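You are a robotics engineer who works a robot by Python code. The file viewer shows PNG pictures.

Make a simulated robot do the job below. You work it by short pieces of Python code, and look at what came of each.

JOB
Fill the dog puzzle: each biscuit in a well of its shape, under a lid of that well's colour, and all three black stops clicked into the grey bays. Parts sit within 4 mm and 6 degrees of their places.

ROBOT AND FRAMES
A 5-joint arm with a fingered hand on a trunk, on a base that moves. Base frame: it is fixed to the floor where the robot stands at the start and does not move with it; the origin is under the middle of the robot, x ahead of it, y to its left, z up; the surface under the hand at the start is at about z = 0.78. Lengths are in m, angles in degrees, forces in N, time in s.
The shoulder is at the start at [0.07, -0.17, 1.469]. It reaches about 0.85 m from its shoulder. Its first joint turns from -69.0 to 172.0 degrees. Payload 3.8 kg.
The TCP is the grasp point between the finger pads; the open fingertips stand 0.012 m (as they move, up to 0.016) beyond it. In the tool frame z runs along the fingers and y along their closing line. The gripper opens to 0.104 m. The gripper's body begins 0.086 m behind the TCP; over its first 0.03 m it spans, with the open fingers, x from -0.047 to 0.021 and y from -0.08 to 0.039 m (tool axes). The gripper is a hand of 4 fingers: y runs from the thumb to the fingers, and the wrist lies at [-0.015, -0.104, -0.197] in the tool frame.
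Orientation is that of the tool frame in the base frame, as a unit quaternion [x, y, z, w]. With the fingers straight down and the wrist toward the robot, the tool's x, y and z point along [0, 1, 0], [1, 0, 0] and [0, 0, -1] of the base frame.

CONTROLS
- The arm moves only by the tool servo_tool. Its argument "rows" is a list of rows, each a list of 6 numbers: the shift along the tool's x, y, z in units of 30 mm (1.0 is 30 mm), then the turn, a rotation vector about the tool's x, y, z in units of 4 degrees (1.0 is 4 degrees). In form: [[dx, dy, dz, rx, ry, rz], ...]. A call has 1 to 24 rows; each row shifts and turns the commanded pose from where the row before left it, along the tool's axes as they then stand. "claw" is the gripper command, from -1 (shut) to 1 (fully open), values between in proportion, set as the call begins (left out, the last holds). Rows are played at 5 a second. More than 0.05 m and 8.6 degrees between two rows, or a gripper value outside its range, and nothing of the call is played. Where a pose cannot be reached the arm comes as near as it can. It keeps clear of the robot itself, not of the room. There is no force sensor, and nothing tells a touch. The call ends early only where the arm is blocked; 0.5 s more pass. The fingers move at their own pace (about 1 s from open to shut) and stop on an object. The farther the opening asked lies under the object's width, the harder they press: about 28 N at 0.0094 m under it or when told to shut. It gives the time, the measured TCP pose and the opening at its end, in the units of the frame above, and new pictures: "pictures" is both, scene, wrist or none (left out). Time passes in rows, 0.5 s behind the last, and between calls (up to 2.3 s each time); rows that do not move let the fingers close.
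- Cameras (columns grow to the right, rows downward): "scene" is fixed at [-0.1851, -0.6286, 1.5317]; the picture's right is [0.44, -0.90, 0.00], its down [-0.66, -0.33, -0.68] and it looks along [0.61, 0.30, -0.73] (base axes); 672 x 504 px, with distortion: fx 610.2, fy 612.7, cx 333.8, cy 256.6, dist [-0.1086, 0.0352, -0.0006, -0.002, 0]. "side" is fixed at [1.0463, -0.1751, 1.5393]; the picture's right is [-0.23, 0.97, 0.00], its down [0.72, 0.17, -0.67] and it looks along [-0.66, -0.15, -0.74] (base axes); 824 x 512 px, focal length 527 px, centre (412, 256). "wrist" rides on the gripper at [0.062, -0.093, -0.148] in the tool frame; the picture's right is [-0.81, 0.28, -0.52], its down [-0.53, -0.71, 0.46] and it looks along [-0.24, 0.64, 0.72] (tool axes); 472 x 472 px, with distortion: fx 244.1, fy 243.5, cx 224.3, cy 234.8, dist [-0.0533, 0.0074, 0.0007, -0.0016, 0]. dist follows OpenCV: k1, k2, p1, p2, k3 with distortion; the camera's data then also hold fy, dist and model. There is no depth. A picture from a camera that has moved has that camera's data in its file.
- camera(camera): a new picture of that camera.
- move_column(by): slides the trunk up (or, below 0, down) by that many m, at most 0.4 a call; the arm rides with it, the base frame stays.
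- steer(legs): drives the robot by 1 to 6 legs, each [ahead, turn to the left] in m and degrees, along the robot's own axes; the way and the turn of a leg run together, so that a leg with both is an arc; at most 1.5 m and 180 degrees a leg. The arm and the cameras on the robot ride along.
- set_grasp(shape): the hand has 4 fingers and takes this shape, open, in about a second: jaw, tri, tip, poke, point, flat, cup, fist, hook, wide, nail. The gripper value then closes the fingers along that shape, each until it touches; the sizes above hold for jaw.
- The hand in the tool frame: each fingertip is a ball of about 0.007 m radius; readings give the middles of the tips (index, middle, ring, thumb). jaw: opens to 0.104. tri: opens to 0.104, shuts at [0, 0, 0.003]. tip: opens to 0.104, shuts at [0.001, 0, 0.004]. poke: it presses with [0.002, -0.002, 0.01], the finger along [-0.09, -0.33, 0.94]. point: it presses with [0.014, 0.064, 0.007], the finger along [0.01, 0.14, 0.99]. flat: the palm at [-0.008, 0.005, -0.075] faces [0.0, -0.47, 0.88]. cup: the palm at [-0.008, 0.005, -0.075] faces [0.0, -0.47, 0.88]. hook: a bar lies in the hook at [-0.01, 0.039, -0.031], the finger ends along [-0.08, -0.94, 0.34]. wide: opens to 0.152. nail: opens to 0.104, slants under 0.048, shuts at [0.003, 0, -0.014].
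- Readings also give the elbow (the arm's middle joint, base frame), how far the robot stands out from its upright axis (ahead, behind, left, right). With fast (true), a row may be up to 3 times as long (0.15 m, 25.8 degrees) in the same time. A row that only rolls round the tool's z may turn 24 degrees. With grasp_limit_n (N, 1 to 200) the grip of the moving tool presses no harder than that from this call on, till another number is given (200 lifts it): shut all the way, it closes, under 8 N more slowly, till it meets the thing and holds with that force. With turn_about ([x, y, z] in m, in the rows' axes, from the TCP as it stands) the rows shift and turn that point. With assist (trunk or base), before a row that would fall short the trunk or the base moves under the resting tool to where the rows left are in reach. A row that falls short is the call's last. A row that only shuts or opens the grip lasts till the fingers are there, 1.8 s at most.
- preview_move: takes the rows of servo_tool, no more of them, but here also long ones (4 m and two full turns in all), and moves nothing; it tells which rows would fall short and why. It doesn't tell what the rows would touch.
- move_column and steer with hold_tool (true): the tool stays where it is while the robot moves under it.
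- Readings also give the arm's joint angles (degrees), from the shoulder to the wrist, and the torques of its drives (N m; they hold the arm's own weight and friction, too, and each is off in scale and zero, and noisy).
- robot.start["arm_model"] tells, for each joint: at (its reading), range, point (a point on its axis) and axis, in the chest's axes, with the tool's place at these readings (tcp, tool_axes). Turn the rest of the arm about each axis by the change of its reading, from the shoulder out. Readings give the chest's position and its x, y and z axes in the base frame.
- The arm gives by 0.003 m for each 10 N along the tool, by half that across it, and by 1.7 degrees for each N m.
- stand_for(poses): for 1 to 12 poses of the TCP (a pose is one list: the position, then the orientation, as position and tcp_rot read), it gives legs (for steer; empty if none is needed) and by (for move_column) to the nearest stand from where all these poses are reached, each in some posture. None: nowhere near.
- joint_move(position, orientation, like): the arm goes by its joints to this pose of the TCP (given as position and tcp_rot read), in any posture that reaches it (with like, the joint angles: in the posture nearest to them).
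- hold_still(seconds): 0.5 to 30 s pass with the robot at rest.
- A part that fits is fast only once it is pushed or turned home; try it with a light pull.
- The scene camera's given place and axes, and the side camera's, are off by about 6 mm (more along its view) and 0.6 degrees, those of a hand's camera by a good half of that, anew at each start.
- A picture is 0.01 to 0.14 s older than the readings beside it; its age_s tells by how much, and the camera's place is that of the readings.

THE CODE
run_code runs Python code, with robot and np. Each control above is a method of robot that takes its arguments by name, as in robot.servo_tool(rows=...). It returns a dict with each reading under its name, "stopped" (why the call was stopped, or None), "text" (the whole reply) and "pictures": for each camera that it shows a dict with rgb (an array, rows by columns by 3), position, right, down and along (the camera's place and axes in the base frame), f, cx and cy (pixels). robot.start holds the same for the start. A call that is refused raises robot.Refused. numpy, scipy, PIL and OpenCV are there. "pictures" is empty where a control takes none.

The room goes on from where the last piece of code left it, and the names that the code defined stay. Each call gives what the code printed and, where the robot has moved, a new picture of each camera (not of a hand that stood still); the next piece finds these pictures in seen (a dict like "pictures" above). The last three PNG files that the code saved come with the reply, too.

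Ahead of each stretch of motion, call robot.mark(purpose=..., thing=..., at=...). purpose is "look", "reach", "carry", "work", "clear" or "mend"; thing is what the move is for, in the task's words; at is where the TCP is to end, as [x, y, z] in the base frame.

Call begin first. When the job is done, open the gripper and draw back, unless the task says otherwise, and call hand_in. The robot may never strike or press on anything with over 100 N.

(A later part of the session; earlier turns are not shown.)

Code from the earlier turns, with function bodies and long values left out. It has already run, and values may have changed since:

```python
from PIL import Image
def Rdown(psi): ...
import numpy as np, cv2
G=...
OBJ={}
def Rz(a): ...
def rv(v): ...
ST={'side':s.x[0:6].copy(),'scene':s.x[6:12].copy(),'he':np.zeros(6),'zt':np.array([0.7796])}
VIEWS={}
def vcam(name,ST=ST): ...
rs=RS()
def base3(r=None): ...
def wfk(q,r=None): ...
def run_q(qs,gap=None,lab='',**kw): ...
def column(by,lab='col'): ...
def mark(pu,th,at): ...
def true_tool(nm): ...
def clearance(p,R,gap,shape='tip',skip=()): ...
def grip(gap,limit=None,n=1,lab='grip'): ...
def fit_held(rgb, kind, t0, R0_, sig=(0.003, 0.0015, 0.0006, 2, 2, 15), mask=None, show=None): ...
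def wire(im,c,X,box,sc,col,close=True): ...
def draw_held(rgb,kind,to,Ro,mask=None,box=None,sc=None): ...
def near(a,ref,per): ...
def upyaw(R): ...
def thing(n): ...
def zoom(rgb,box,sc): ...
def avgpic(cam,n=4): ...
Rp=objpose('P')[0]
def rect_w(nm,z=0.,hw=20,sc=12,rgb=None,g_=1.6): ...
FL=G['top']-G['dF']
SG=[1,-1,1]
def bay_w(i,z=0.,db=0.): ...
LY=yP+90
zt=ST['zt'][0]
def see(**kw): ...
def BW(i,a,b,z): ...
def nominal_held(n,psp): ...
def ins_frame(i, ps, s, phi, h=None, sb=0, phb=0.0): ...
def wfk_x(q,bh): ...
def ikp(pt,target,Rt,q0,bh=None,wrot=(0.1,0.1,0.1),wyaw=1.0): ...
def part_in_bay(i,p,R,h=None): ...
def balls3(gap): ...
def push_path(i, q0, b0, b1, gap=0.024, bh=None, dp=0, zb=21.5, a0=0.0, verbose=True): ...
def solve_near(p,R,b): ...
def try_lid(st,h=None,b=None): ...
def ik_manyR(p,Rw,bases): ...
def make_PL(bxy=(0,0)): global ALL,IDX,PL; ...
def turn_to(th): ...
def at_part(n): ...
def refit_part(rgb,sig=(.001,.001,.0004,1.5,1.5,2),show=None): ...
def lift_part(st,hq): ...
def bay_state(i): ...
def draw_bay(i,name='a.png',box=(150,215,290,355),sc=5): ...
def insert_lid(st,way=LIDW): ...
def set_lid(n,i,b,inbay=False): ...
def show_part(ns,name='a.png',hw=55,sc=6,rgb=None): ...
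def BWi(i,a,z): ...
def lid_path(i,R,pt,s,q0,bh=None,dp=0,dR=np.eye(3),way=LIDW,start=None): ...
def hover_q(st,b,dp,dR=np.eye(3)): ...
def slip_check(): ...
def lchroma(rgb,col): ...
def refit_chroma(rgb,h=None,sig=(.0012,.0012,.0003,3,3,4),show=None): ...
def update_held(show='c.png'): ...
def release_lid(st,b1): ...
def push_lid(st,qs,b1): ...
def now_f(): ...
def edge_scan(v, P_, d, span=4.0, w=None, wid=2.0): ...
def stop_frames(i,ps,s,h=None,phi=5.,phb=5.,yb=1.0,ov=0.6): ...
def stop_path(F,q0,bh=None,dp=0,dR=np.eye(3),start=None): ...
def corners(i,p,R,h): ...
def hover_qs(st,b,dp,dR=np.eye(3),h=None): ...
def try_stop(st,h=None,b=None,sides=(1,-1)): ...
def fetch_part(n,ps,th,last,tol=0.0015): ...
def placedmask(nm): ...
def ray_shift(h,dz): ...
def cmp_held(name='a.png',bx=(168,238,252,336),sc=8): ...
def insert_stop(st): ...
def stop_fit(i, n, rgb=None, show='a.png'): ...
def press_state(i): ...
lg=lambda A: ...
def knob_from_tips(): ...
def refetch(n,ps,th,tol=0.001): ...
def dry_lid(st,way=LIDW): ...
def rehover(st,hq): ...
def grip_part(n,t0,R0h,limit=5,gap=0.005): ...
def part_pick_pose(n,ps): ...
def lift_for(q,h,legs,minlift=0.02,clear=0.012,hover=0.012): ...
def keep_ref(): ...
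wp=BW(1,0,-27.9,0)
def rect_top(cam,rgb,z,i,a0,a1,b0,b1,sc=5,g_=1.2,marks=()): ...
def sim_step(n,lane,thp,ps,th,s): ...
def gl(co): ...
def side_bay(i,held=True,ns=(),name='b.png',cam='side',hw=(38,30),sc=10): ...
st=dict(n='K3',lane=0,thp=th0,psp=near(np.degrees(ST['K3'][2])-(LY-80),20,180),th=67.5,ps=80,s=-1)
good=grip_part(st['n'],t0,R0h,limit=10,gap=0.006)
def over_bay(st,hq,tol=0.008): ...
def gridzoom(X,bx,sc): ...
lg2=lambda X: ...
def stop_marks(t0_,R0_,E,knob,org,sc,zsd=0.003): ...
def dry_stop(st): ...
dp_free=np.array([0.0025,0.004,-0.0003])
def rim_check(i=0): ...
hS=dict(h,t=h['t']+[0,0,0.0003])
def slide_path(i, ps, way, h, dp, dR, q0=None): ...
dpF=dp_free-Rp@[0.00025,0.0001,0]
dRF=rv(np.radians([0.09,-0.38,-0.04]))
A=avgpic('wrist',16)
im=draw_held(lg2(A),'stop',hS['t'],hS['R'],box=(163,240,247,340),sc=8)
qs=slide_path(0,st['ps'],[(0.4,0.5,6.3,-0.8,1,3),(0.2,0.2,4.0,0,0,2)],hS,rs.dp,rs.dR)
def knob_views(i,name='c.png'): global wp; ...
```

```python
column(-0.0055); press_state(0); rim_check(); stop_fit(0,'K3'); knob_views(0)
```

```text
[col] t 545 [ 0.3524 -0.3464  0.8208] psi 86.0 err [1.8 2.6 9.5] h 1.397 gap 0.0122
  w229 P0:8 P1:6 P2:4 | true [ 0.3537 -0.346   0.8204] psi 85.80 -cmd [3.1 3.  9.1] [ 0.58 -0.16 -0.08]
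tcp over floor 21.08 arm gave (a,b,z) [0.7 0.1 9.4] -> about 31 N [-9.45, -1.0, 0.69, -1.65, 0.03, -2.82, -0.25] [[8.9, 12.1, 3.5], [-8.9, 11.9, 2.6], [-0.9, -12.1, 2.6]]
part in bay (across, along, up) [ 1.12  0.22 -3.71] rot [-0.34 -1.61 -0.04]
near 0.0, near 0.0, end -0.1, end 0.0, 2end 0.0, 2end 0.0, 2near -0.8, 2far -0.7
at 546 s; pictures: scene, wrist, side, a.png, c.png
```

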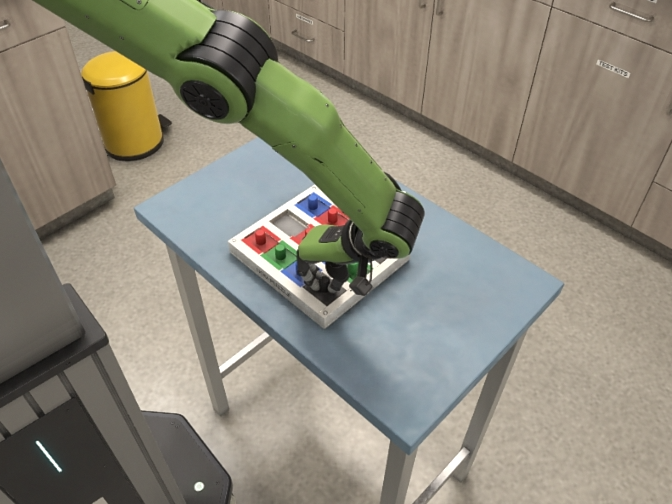

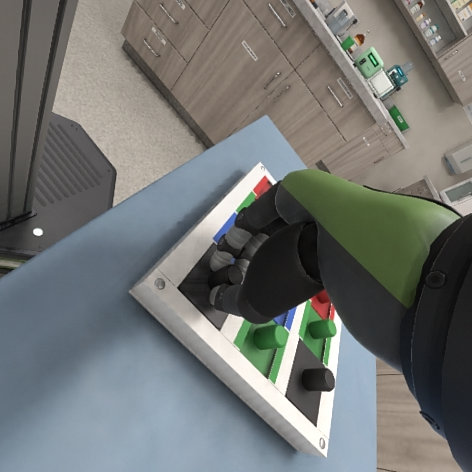

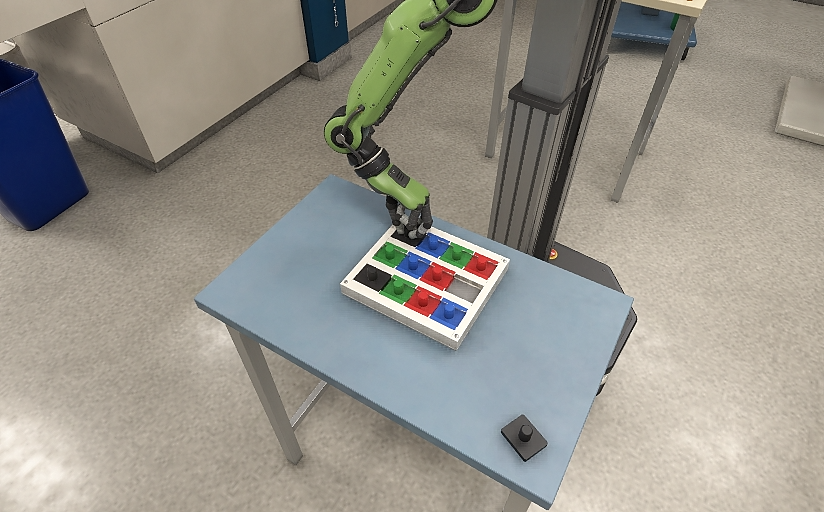

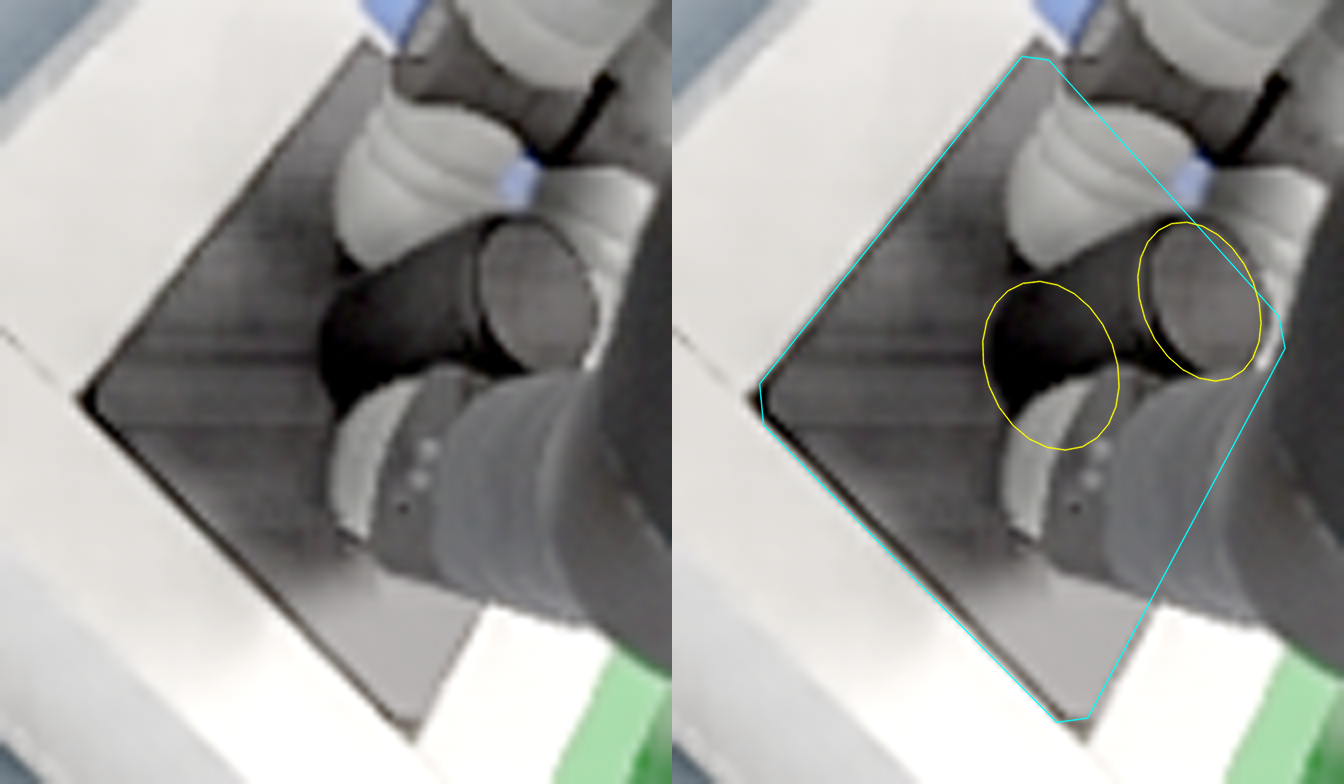

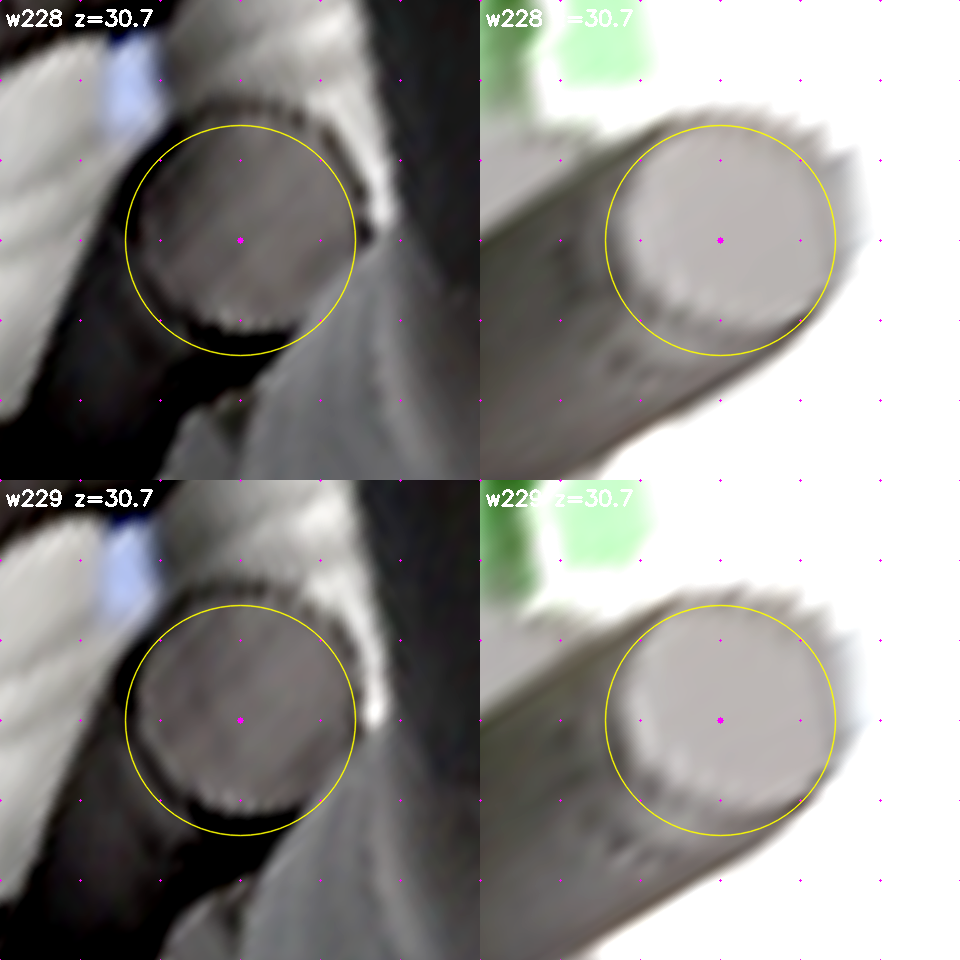

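```python
column(0.0132); press_state(0); rim_check(); stop_fit(0,'K3'); knob_views(0)
```

```text
[col] t 546 [ 0.3528 -0.3458  0.8227] psi 85.9 err [ 2.5  3.5 -1.6] h 1.410 gap 0.0108
  w230 P0:8 P1:6 P2:4 | true [ 0.3538 -0.3459  0.8233] psi 85.71 -cmd [ 3.2  3.3 -1. ] [ 0.21 -0.02 -0.15]
tcp over floor 23.98 arm gave (a,b,z) [ 0.7  0.4 -0.7] -> about -2 N [-18.17, 3.27, 0.83, -1.76, 0.02, 1.39, 0.19] [[9.2, 13.0, 3.7], [-8.7, 12.4, 3.8], [-0.9, -12.1, 2.6]]
part in bay (across, along, up) [ 1.13  0.12 -0.82] rot [-0.73 -1.6  -0.13]
near 0.1, near -0.1, end -0.1, end -0.2, 2end -0.2, 2end -0.2, 2near -0.5, 2far -0.7
at 547 s; pictures: scene, wrist, side, a.png, c.png
```

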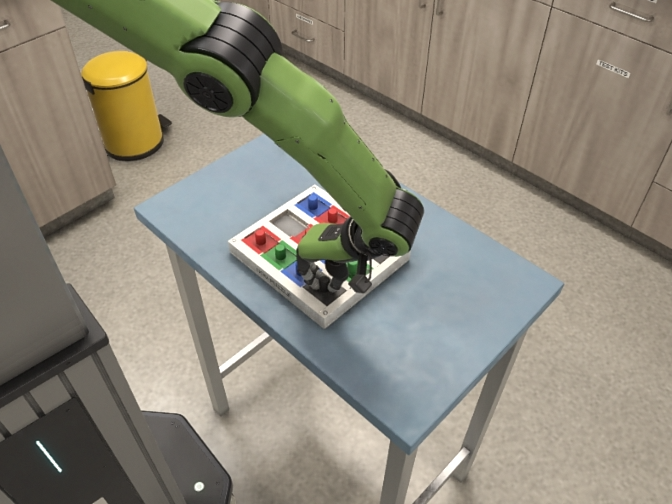

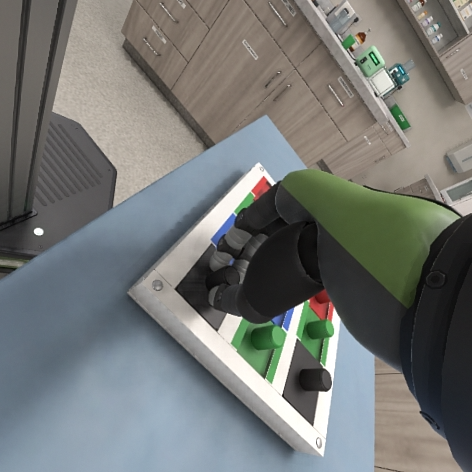

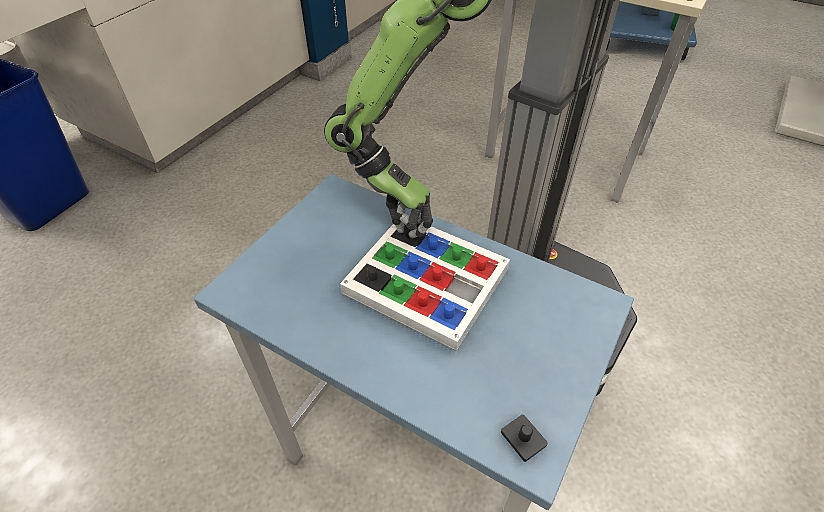

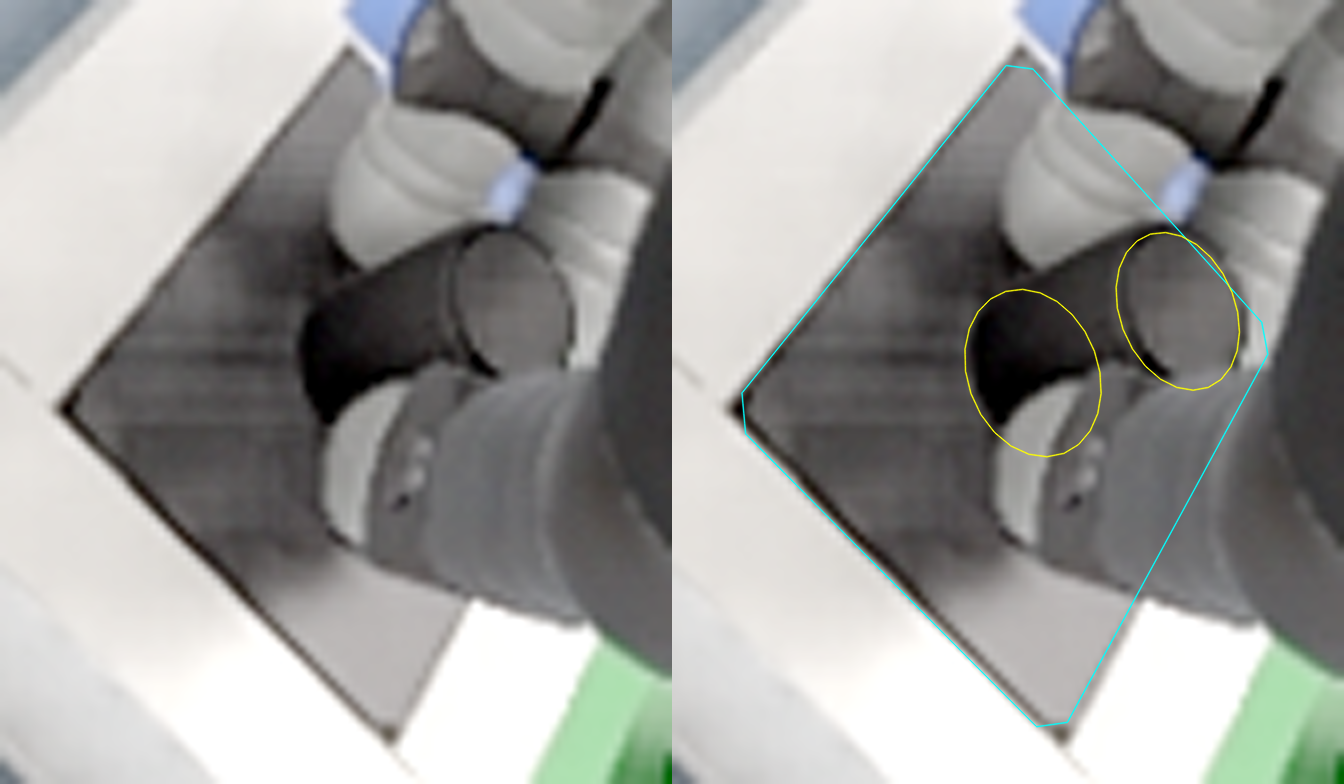

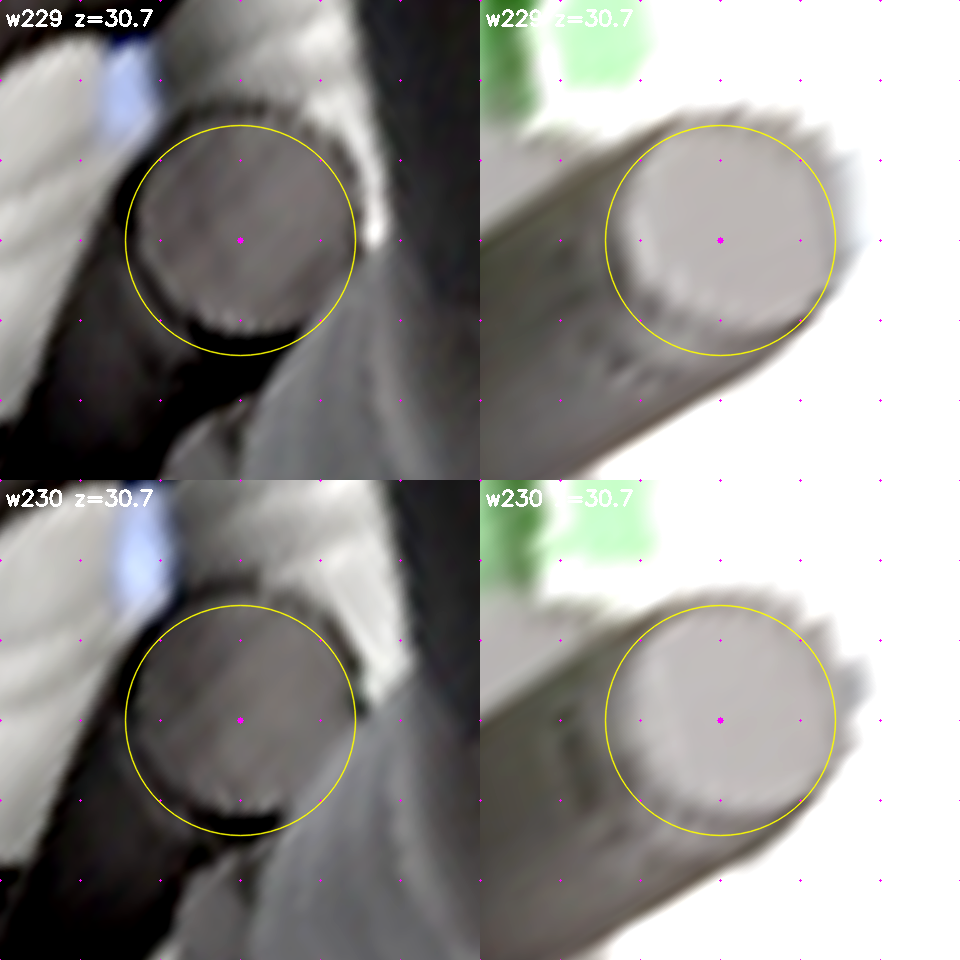

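```python
pT,RT=true_tool(rs.view); print(clearance(pT,RT,0.028,'tri',skip=['K3']))
mark('clear',thing('K3'),pT+[0,0,0.03]); grip(0.028,None,n=1,lab='release')
rs.held=None; ST['K3']=np.r_[bay_w(0)[:2],np.radians(LY)]; OBJ['K3'].update(gone=False,dz=FL); rs.placed[0].append('K3')
see(); stop_fit(0,'K3'); knob_views(0); rs.dp0=np.array([0.0027,0.0033,0.0005])
def stop_frames(i,ps,s,h=None,phi=6.,phb=5.5,yb=1.0,ov=0.6,zc=6.8):
    h=h or rs.held; sb=-SG[i]; yw=near(LY,upyaw(Rdown(ps)@h['R']),180); out=[]
    for da,db,z,ph,pb,yy,n in ((-2.0,-2.0,16.2,phi,phb,yb,0),(-2.0,-2.0,zc,phi,phb,yb,4),(ov,ov,zc-0.3,phi,phb,yb,3),(ov,ov*0.7,zc-0.5,phi,0.6,yb*0.6,3),(ov+0.2,0.0,zc-1.0,phi,0.3,0,2),(0.2,-0.2,2.4,phi,0.,0,3)):
        Rl=Rp@rv(np.radians([-sb*pb,s*ph,0]))@Rz(np.radians(-s*sb*yy))@Rp.T; R=Rl@Rz(np.radians(yw))@h['R'].T
        pt=h['t']+R.T@Rl@Rp@[s*G['stW']/2,sb*G['stL']/2,0]; out.append((BW(i,s*(22.1+da),sb*(27.65+db),z),R,pt,n))
    return out
b=base3(); bb=(b[0]+0.0027,b[1]+0.0033,b[2])
for ps,s in ((57,1),(60,1),(63,1),(66,1),(72,-1),(75,-1),(78,-1)):
    s1=dict(n='K1',lane=1,thp=b[2],psp=near(np.degrees(ST['K1'][2])-(LY-ps),20,180),th=b[2],ps=ps,s=s); print('ps',ps); try_stop(s1,None,bb,sides=(s,))
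```

```text
[(2.6, 'P'), (11.1, 'B3')]
[release] t 548 [ 0.3515 -0.3456  0.8243] psi 85.8 err [0.9 3.5 0. ] h 1.410 gap 0.0265
[0.0099, 0.021, 0.0038] [-0.0099, 0.021, 0.0039] [-0.0006, -0.0225, 0.0032]
  w231 P0:9 P1:6 P2:4 | true [ 0.3528 -0.3467  0.8247] psi 85.70 -cmd [2.2 2.5 0.4] [ 0.15 -0.08 -0.17]
ps 57
side 1 h 1.462 margin 7.2
    [-5.9  7.1 -1. ] [[20.1, 25.7, 16.2], [19.5, -28.6, 21.8], [-23.0, 26.6, 21.5], [-23.5, -27.6, 27.2]]
    [-5.4  5.5 -1. ] [[20.1, 25.6, 6.8], [19.4, -28.6, 12.0], [-23.1, 26.6, 11.0], [-23.8, -27.7, 16.2]]
    [-5.4  5.3 -1. ] [[22.7, 28.2, 6.5], [22.0, -26.0, 11.6], [-20.5, 29.2, 10.4], [-21.3, -25.1, 15.6]]
    [-0.6  6.  -0.6] [[22.7, 28.1, 6.3], [22.2, -26.5, 6.9], [-20.5, 28.5, 10.8], [-21.0, -26.0, 11.5]]
    [-0.3  5.5 -0. ] [[22.9, 27.7, 5.8], [22.9, -26.9, 6.1], [-20.3, 27.7, 10.0], [-20.3, -26.9, 10.2]]
    [ 0.  5. -0.] [[22.3, 27.5, 2.4], [22.3, -27.1, 2.4], [-20.9, 27.5, 6.2], [-21.0, -27.1, 6.2]]
ps 60
side 1 h 1.452 margin 5.5
    [-5.9  7.3 -0.9] [[20.1, 25.7, 16.2], [19.6, -28.6, 21.9], [-23.0, 26.6, 21.7], [-23.5, -27.6, 27.3]]
    [-5.5  5.6 -1. ] [[20.1, 25.6, 6.8], [19.4, -28.6, 12.0], [-23.1, 26.6, 11.0], [-23.8, -27.7, 16.2]]
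    [-5.4  5.3 -1. ] [[22.7, 28.2, 6.5], [22.0, -26.0, 11.7], [-20.5, 29.2, 10.5], [-21.3, -25.1, 15.6]]
    [-0.6  6.  -0.6] [[22.7, 28.1, 6.3], [22.2, -26.5, 6.9], [-20.5, 28.5, 10.8], [-21.0, -26.0, 11.5]]
    [-0.3  5.5 -0. ] [[22.9, 27.7, 5.8], [22.9, -26.9, 6.1], [-20.3, 27.7, 10.0], [-20.3, -26.9, 10.2]]
    [ 0.   4.9 -0. ] [[22.3, 27.5, 2.4], [22.3, -27.1, 2.4], [-21.0, 27.5, 6.1], [-21.0, -27.1, 6.1]]
ps 63
side 1 h 1.443 margin 4.0
    [-5.9  7.5 -0.9] [[20.1, 25.6, 16.2], [19.6, -28.6, 21.9], [-22.9, 26.6, 21.8], [-23.4, -27.6, 27.5]]
    [-5.5  5.7 -1. ] [[20.1, 25.7, 6.8], [19.4, -28.6, 12.0], [-23.1, 26.6, 11.0], [-23.8, -27.7, 16.3]]
    [-5.4  5.4 -1. ] [[22.7, 28.2, 6.5], [22.0, -26.0, 11.7], [-20.5, 29.2, 10.5], [-21.2, -25.1, 15.7]]
    [-0.6  6.  -0.6] [[22.7, 28.1, 6.3], [22.2, -26.5, 6.9], [-20.5, 28.5, 10.8], [-21.0, -26.0, 11.5]]
    [-0.3  5.5 -0. ] [[22.9, 27.7, 5.8], [22.9, -26.9, 6.1], [-20.3, 27.7, 10.0], [-20.3, -26.9, 10.2]]
    [ 0.   4.9 -0. ] [[22.3, 27.5, 2.4], [22.3, -27.1, 2.4], [-21.0, 27.5, 6.1], [-21.0, -27.1, 6.1]]
ps 66
side 1 h 1.435 margin 2.5
    [-5.9  7.7 -0.9] [[20.1, 25.6, 16.2], [19.6, -28.6, 21.9], [-22.9, 26.6, 22.0], [-23.4, -27.6, 27.7]]
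    [-5.5  5.8 -1. ] [[20.1, 25.7, 6.8], [19.4, -28.6, 12.1], [-23.1, 26.6, 11.1], [-23.8, -27.7, 16.4]]
    [-5.4  5.5 -1. ] [[22.7, 28.3, 6.5], [22.0, -26.0, 11.7], [-20.5, 29.2, 10.6], [-21.2, -25.1, 15.8]]
    [-0.6  6.  -0.6] [[22.7, 28.1, 6.3], [22.2, -26.5, 6.9], [-20.5, 28.5, 10.8], [-21.0, -26.0, 11.5]]
    [-0.3  5.5 -0. ] [[22.9, 27.7, 5.8], [22.9, -26.9, 6.1], [-20.3, 27.7, 9.9], [-20.3, -26.9, 10.2]]
    [ 0.   4.8 -0. ] [[22.3, 27.5, 2.4], [22.3, -27.1, 2.4], [-21.0, 27.5, 6.1], [-21.0, -27.1, 6.1]]
ps 72
side -1 h 1.476 margin 9.6
    [-5.7 -5.5  1. ] [[23.1, 26.6, 20.3], [23.8, -27.6, 25.8], [-20.1, 25.7, 16.2], [-19.4, -28.6, 21.6]]
    [-5.3 -6.9  0.9] [[23.0, 26.6, 12.0], [23.6, -27.7, 17.1], [-20.1, 25.6, 6.8], [-19.5, -28.6, 11.9]]
    [-5.3 -6.8  0.9] [[20.4, 29.2, 11.6], [21.0, -25.1, 16.7], [-22.7, 28.2, 6.5], [-22.1, -26.0, 11.6]]
    [-0.6 -6.   0.6] [[20.5, 28.5, 10.8], [21.0, -26.0, 11.5], [-22.7, 28.1, 6.3], [-22.2, -26.5, 6.9]]
    [-0.3 -5.7  0. ] [[20.3, 27.7, 10.1], [20.3, -26.9, 10.4], [-22.9, 27.6, 5.8], [-22.9, -26.9, 6.1]]
    [ 0.  -6.3 -0. ] [[20.8, 27.4, 7.2], [20.8, -27.1, 7.2], [-22.3, 27.5, 2.4], [-22.3, -27.1, 2.4]]
ps 75
side -1 h 1.466 margin 7.3
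    [-5.7 -5.5  1. ] [[23.1, 26.6, 20.3], [23.8, -27.6, 25.7], [-20.1, 25.7, 16.2], [-19.4, -28.6, 21.6]]
    [-5.3 -7.   0.9] [[23.0, 26.6, 12.0], [23.6, -27.7, 17.1], [-20.1, 25.6, 6.8], [-19.5, -28.6, 11.9]]
    [-5.3 -6.9  0.9] [[20.4, 29.2, 11.6], [21.0, -25.1, 16.7], [-22.7, 28.2, 6.5], [-22.1, -26.0, 11.6]]
    [-0.6 -6.   0.6] [[20.5, 28.5, 10.8], [21.0, -26.0, 11.5], [-22.7, 28.1, 6.3], [-22.2, -26.5, 6.9]]
    [-0.3 -5.7  0. ] [[20.3, 27.7, 10.1], [20.3, -26.9, 10.4], [-22.9, 27.6, 5.8], [-22.9, -26.9, 6.1]]
    [ 0.  -6.3 -0. ] [[20.8, 27.4, 7.2], [20.8, -27.1, 7.2], [-22.3, 27.5, 2.4], [-22.3, -27.1, 2.4]]
ps 78
side -1 h 1.456 margin 5.0
    [-5.7 -5.4  1. ] [[23.1, 26.6, 20.2], [23.8, -27.6, 25.7], [-20.1, 25.7, 16.2], [-19.4, -28.6, 21.6]]
    [-5.3 -7.   0.9] [[23.0, 26.6, 12.1], [23.6, -27.7, 17.1], [-20.1, 25.6, 6.8], [-19.5, -28.6, 11.9]]
    [-5.3 -6.9  0.9] [[20.4, 29.2, 11.7], [21.0, -25.1, 16.8], [-22.7, 28.2, 6.5], [-22.1, -26.0, 11.6]]
    [-0.6 -6.   0.6] [[20.5, 28.5, 10.8], [21.0, -26.0, 11.5], [-22.7, 28.1, 6.3], [-22.2, -26.5, 6.9]]
    [-0.3 -5.7  0. ] [[20.3, 27.7, 10.1], [20.3, -26.9, 10.4], [-22.9, 27.6, 5.8], [-22.9, -26.9, 6.1]]
    [ 0.  -6.3 -0. ] [[20.8, 27.4, 7.2], [20.8, -27.1, 7.2], [-22.3, 27.5, 2.4], [-22.3, -27.1, 2.4]]
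at 548 s; pictures: scene, wrist, side, a.png, c.png
```

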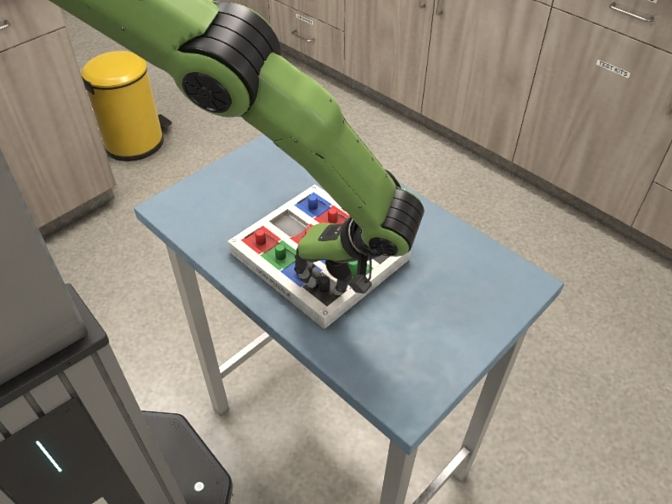

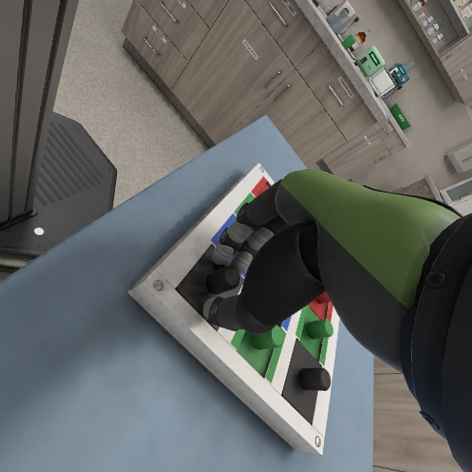

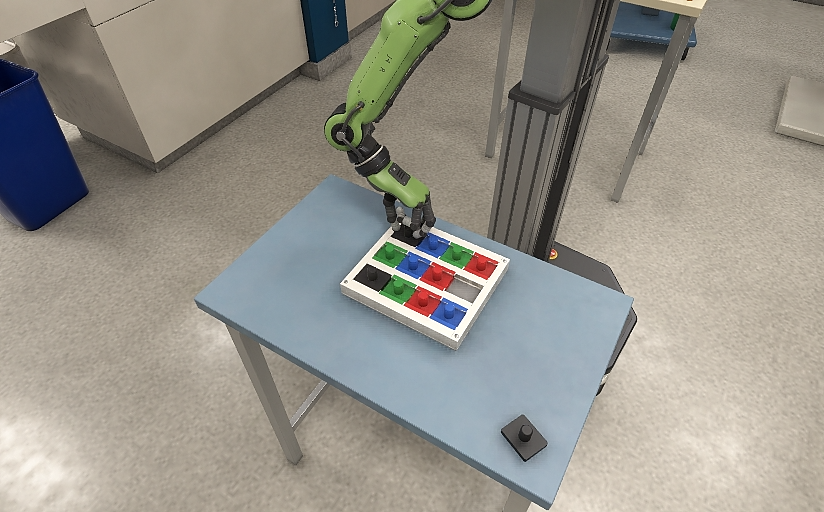

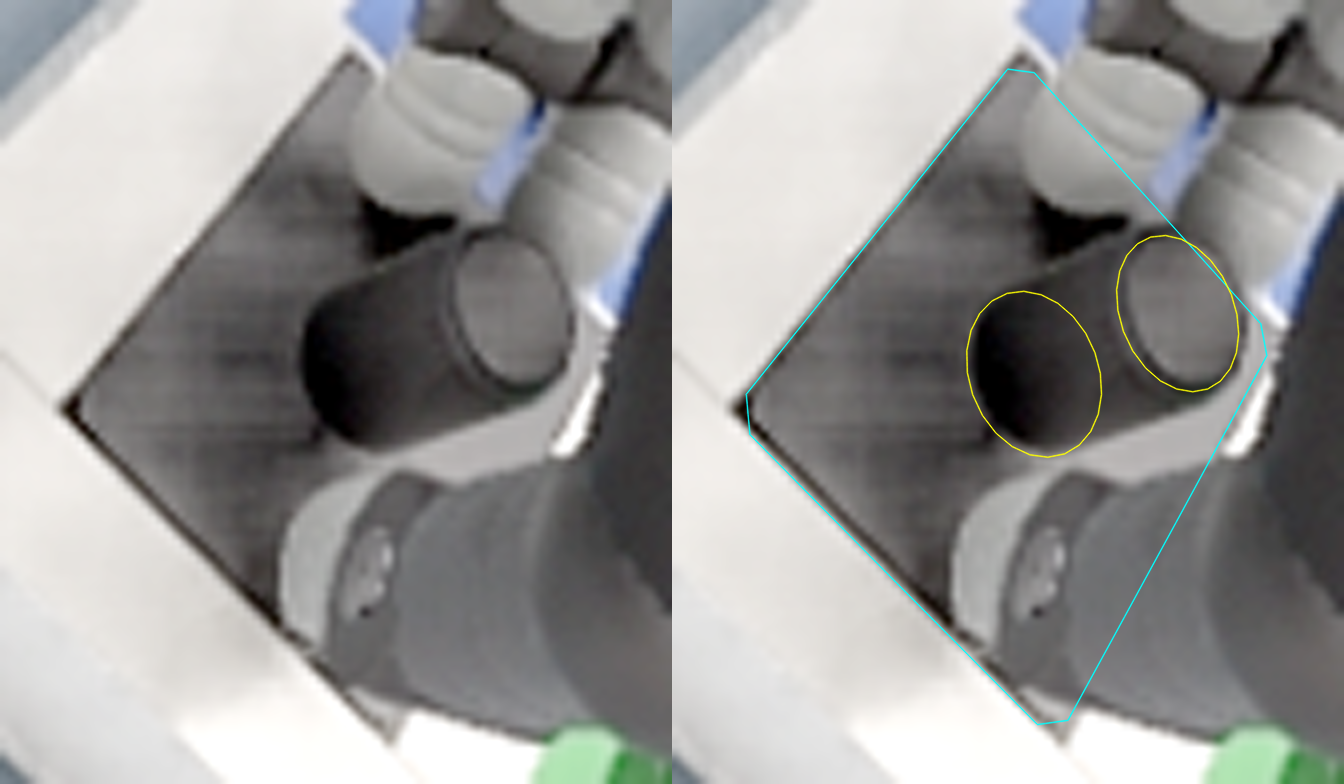

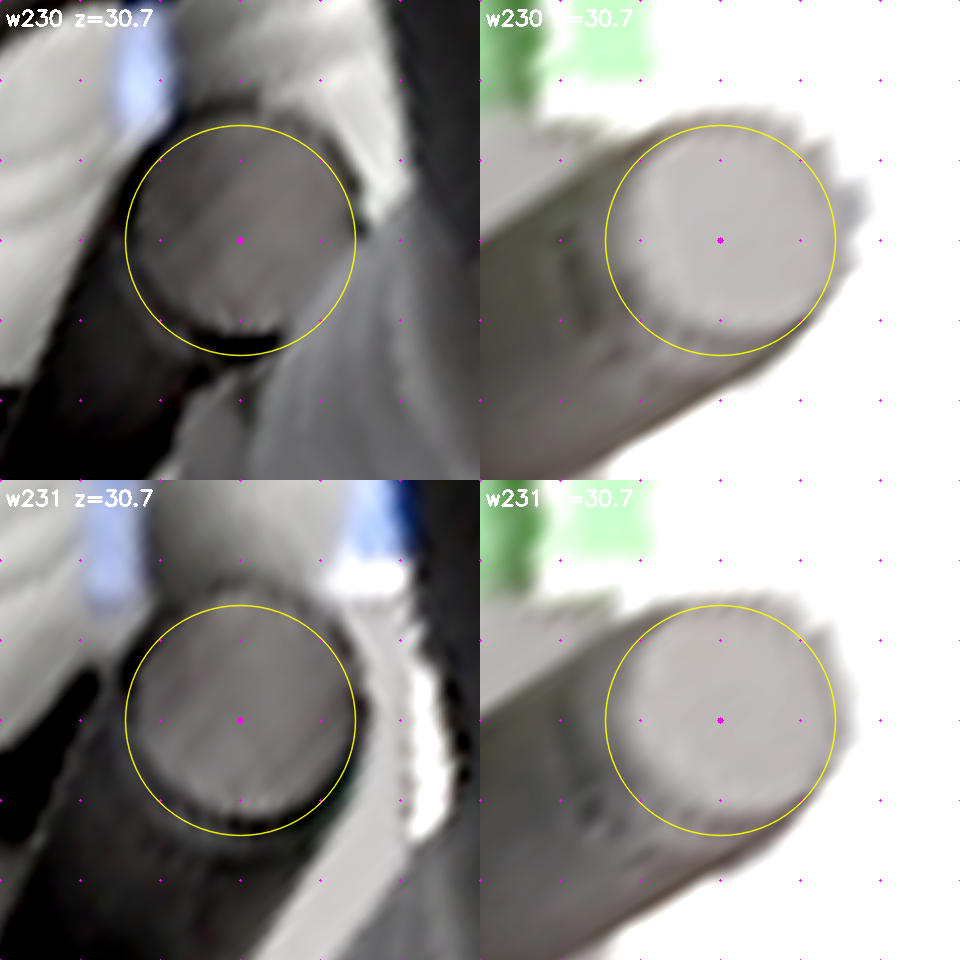

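```python
st=dict(n='K1',lane=1,thp=b[2],psp=near(np.degrees(ST['K1'][2])-(LY-58.5),20,180),th=b[2],ps=60,s=1); print(st)
FRAC=0.08; rs.dp0=np.array([0.0025,0.002,0.001])
t0,R0h=fetch_part(st['n'],st['psp'],st['thp'],thing('K3'),tol=0.001)
```

```text
{'n': 'K1', 'lane': 1, 'thp': np.float64(67.64635657329303), 'psp': np.float64(33.060357382130064), 'th': np.float64(67.64635657329303), 'ps': 60, 's': 1}
K1 clearance [(129.0, 'P'), (147.8, 'B2')]
[col] t 549 [ 0.3527 -0.3459  0.8699] psi 85.8 err [2.1 3.2 0.6] h 1.455 gap 0.0263
[swing] t 553 [ 0.6949 -0.0899  0.9218] psi 33.0 err [3.6 3.4 0.6] h 1.455 gap 0.0295
  w232 K1:7 | true [ 0.6947 -0.0917  0.9212] psi 32.87 -cmd [3.3 1.6 0. ] [ 0.18 -0.41 -0.19]
part check (array([0.02, 0.04, 0.  ]), array([0.12, 0.13, 0.  ]), 1)
correction mm [-0.83  0.44] deg 0.19
[col] t 555 [ 0.6936 -0.0913  0.8057] psi 33.0 err [2.3 2.  0.5] h 1.339 gap 0.0295
  w233 K1:6 | true [ 0.694  -0.0918  0.8084] psi 32.68 -cmd [2.6 1.5 3.2] [ 0.19  0.2  -0.38]
part in tool [ 0.4  2.  26.4] 0.0295
at 555 s; pictures: scene, wrist, side, a.png
```

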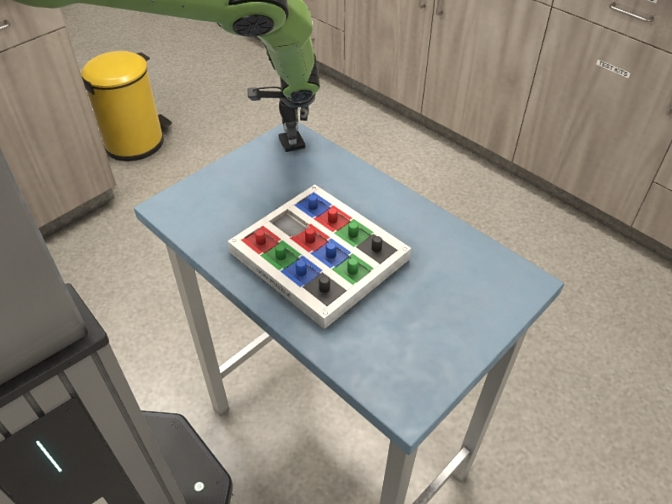

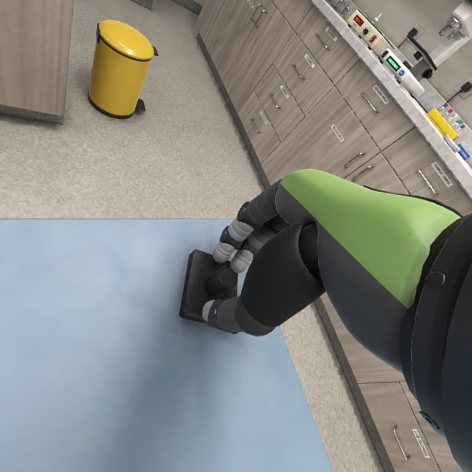

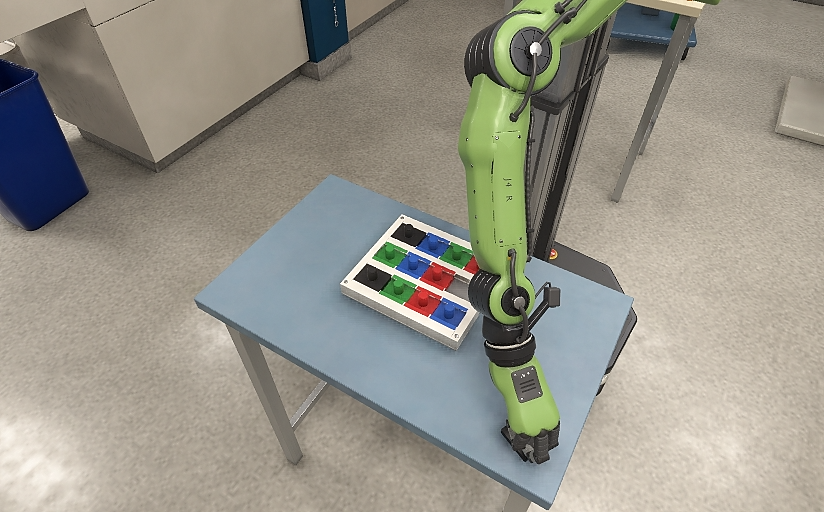

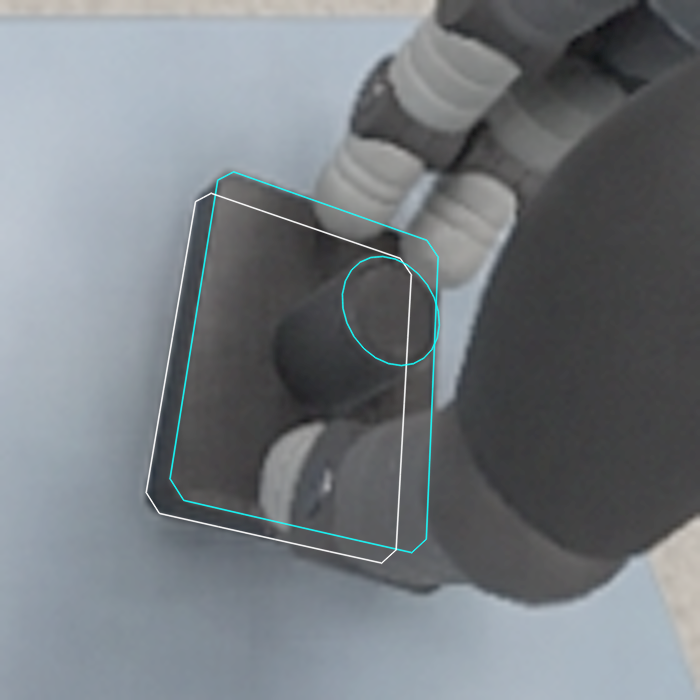

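```python
A=avgpic('wrist',8)
t3=np.array([-0.0001,0.0019,0.0222]); R3_=Rdown(27.64).T@Rz(np.radians(-160.27))
for z in (0.022,0.025,0.028):
    hh_=dict(t=t0.copy()); ray_shift(hh_,z-t0[2]); fit_held(A,'stop',hh_['t'],R0h,(.004,.004,.005,.3,.3,1))
for z in (0.020,0.023,0.026):
    hh_=dict(t=t3.copy()); ray_shift(hh_,z-t3[2]); fit_held(VIEWS['w221']['cam'].rgb,'stop',hh_['t'],R3_,(.004,.004,.005,.3,.3,1))
print(zt, ST['zt'])
```

```text
held stop t mm [ 0.39  2.   26.34] change [-1.57  2.34  4.33] [-0.29 -0.17 -0.18] sd [0.21 0.26 0.35] [0.26 0.23 0.18] rms 6.4
held stop t mm [ 0.38  2.02 26.36] change [-0.47  0.68  1.36] [-0.3  -0.17 -0.18] sd [0.22 0.27 0.36] [0.26 0.23 0.18] rms 6.4
held stop t mm [ 0.37  2.04 26.39] change [ 0.62 -0.97 -1.59] [-0.3  -0.17 -0.18] sd [0.22 0.27 0.36] [0.26 0.23 0.18] rms 6.4
held stop t mm [-0.13  1.91 21.48] change [-0.83  1.3   1.48] [ 0.17 -0.12 -0.25] sd [0.29 0.45 0.91] [0.28 0.28 0.18] rms 7.9
held stop t mm [-0.2   2.05 21.78] change [ 0.23 -0.25 -1.23] [ 0.16 -0.11 -0.26] sd [0.29 0.44 0.9 ] [0.28 0.28 0.18] rms 7.9
held stop t mm [-0.28  2.21 22.14] change [ 1.29 -1.78 -3.86] [ 0.15 -0.11 -0.27] sd [0.3  0.44 0.91] [0.28 0.28 0.18] rms 7.9
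0.7819620083139867 [0.782]
at 555 s; pictures: none, as the robot has not moved
```

```python
column(-0.0035); t0,R0h=at_part('K1'); assert 0.0208<t0[2]<0.0245 and abs(t0[0])<0.0013 and 0.0008<t0[1]<0.003
good=grip_part('K1',t0,R0h,limit=10,gap=0.006); tG,RG=rs.held['t'].copy(),rs.held['R'].copy()
rs.dp0=np.array([0.0025,0.003,0.0]); try_stop(st,rs.held,bb,sides=(1,))
if good:
    ok=lift_part(st,hover_qs); print(ok,rs.r['fingertips'],rs.r['finger_gap']); cmp_held('c.png')
```

```text
[col] t 556 [ 0.6955 -0.0899  0.8031] psi 33.0 err [4.2 3.4 0.9] h 1.336 gap 0.0295
  w234 K1:6 | true [ 0.6989 -0.0907  0.7982] psi 32.61 -cmd [ 7.5  2.6 -4. ] [ 0.18  0.25 -0.45]
part in tool [ 2.1 -2.7 16.3] 0.0295
Traceback (most recent call last):
  File "code340", line 1, in <module>
    column(-0.0035); t0,R0h=at_part('K1'); assert 0.0208<t0[2]<0.0245 and abs(t0[0])<0.0013 and 0.0008<t0[1]<0.003
                                                  ^^^^^^^^^^^^^^^^^^^^^^^^^^^^^^^^^^^^^^^^^^^^^^^^^^^^^^^^^^^^^^^^
AssertionError
at 557 s; pictures: scene, wrist, side, a.png
```

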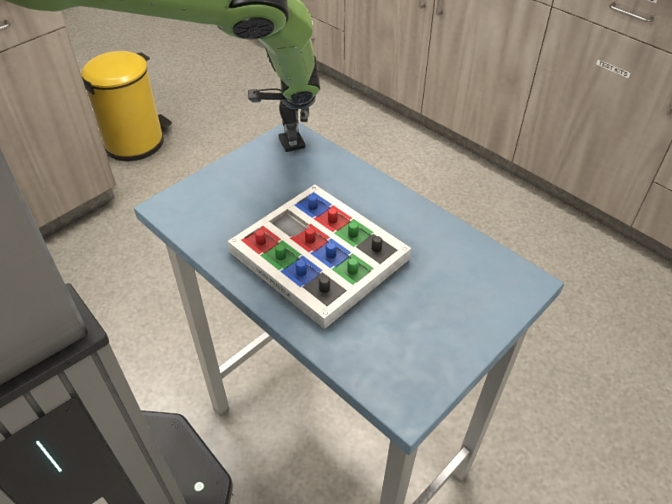

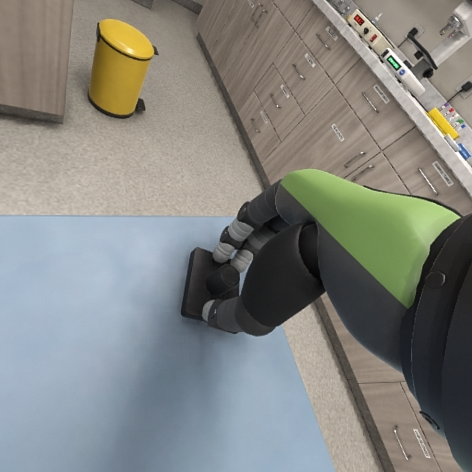

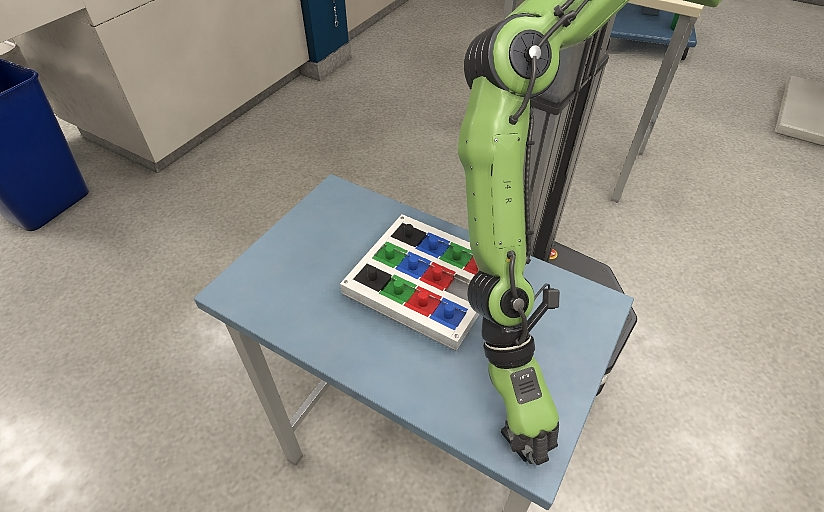

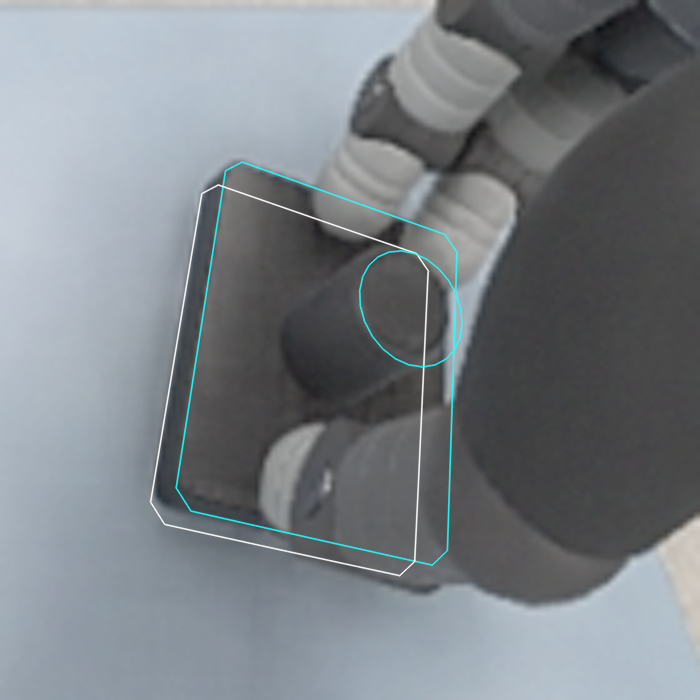

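```python
A=avgpic('wrist',8)
t0,R0h=fit_held(A,'stop',np.array([0.0004,0.002,0.0229]),R0h,(.001,.001,.001,.3,.3,1))
Image.fromarray(draw_held(lg(A),'stop',t0,R0h,box=(168,238,252,336),sc=8)).save('a.png'); rs.dp=np.array([0.0026,0.0015,0.003])
```

```text
held stop t mm [ 0.8   2.12 23.  ] change [0.41 0.04 0.11] [-0.25 -0.03 -0.04] sd [0.22 0.27 0.4 ] [0.27 0.26 0.19] rms 6.3
at 557 s; pictures: a.png
```

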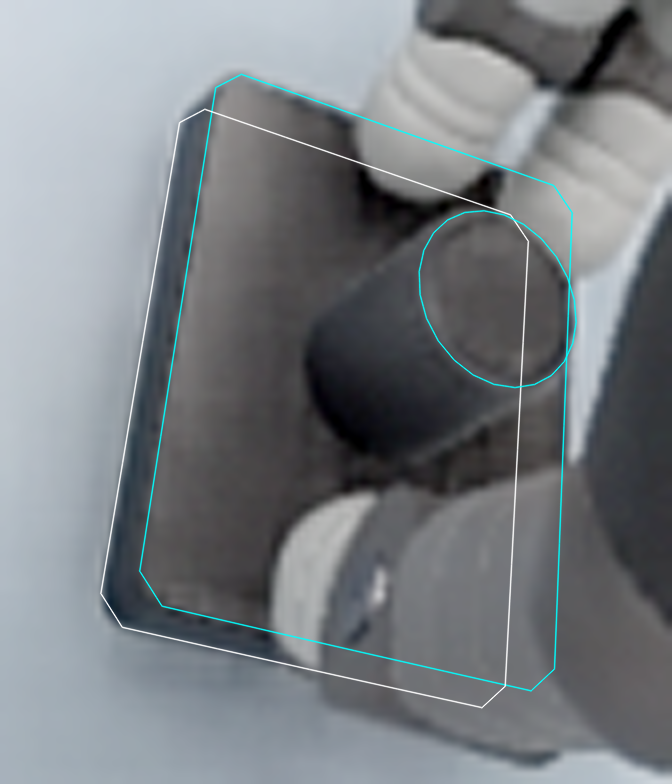

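```python
good=grip_part('K1',t0,R0h,limit=10,gap=0.006); tG,RG=rs.held['t'].copy(),rs.held['R'].copy()
rs.dp0=np.array([0.0025,0.003,0.0]); try_stop(st,rs.held,bb,sides=(1,))
if good:
    ok=lift_part(st,hover_qs); print(ok,rs.r['fingertips'],rs.r['finger_gap'])
    Image.fromarray(np.hstack([draw_held(lg(x),'stop',t_,R_,box=(168,238,252,336),sc=8) for x,t_,R_ in ((rs.rgb_g,tG,RG),(rs.rgb_l,rs.held['t'],rs.held['R']))])).save('c.png')
```

```text
[grip] t 558 [ 0.6952 -0.0901  0.803 ] psi 33.0 err [3.9 3.2 0.8] h 1.336 gap 0.0132
[0.0092, 0.0133, 0.0039] [-0.0079, 0.0124, 0.0023] [-0.0008, -0.0122, 0.0014]
knob from tips [ 1.2  1.7 14.1]
held stop t mm [ 0.1   2.78 22.74] change [-0.56  1.12 -0.27] [ 0.05 -0.34 -0.71] sd [0.22 0.25 0.25] [0.4  0.41 0.24] rms 6.5
fingers have travel to spare: True
side 1 h 1.456 margin 6.1
    [-5.9  7.2 -0.9] [[20.1, 25.7, 16.2], [19.6, -28.6, 21.8], [-23.0, 26.6, 21.6], [-23.5, -27.6, 27.2]]
    [-5.4  5.6 -1. ] [[20.1, 25.6, 6.8], [19.4, -28.6, 12.0], [-23.1, 26.6, 11.0], [-23.8, -27.7, 16.2]]
    [-5.4  5.3 -1. ] [[22.7, 28.2, 6.5], [22.0, -26.0, 11.6], [-20.5, 29.2, 10.5], [-21.3, -25.1, 15.6]]
    [-0.6  6.  -0.6] [[22.7, 28.1, 6.3], [22.2, -26.5, 6.9], [-20.5, 28.5, 10.8], [-21.0, -26.0, 11.5]]
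    [-0.3  5.5 -0. ] [[22.9, 27.7, 5.8], [22.9, -26.9, 6.1], [-20.3, 27.7, 10.0], [-20.3, -26.9, 10.2]]
    [ 0.  5. -0.] [[22.3, 27.5, 2.4], [22.3, -27.1, 2.4], [-20.9, 27.5, 6.2], [-21.0, -27.1, 6.1]]
lift 0.133 to 1.468 clear (np.float64(0.012777951341780846), 'B2')
[col] t 560 [ 0.6953 -0.0912  0.9342] psi 33.0 err [4.  2.1 0. ] h 1.468 gap 0.0132
held stop t mm [ 0.28  2.08 21.54] change [ 0.44 -0.74 -1.19] [-0.11 -0.75  0.3 ] sd [0.23 0.18 0.26] [0.31 0.47 0.13] rms 7.1
True [[0.0092, 0.0133, 0.0039], [-0.0079, 0.0124, 0.0023], [-0.0259, -0.0036, -0.0664], [-0.0008, -0.0122, 0.0014]] 0.0132
at 560 s; pictures: scene, wrist, side, a.png, b.png, c.png
```

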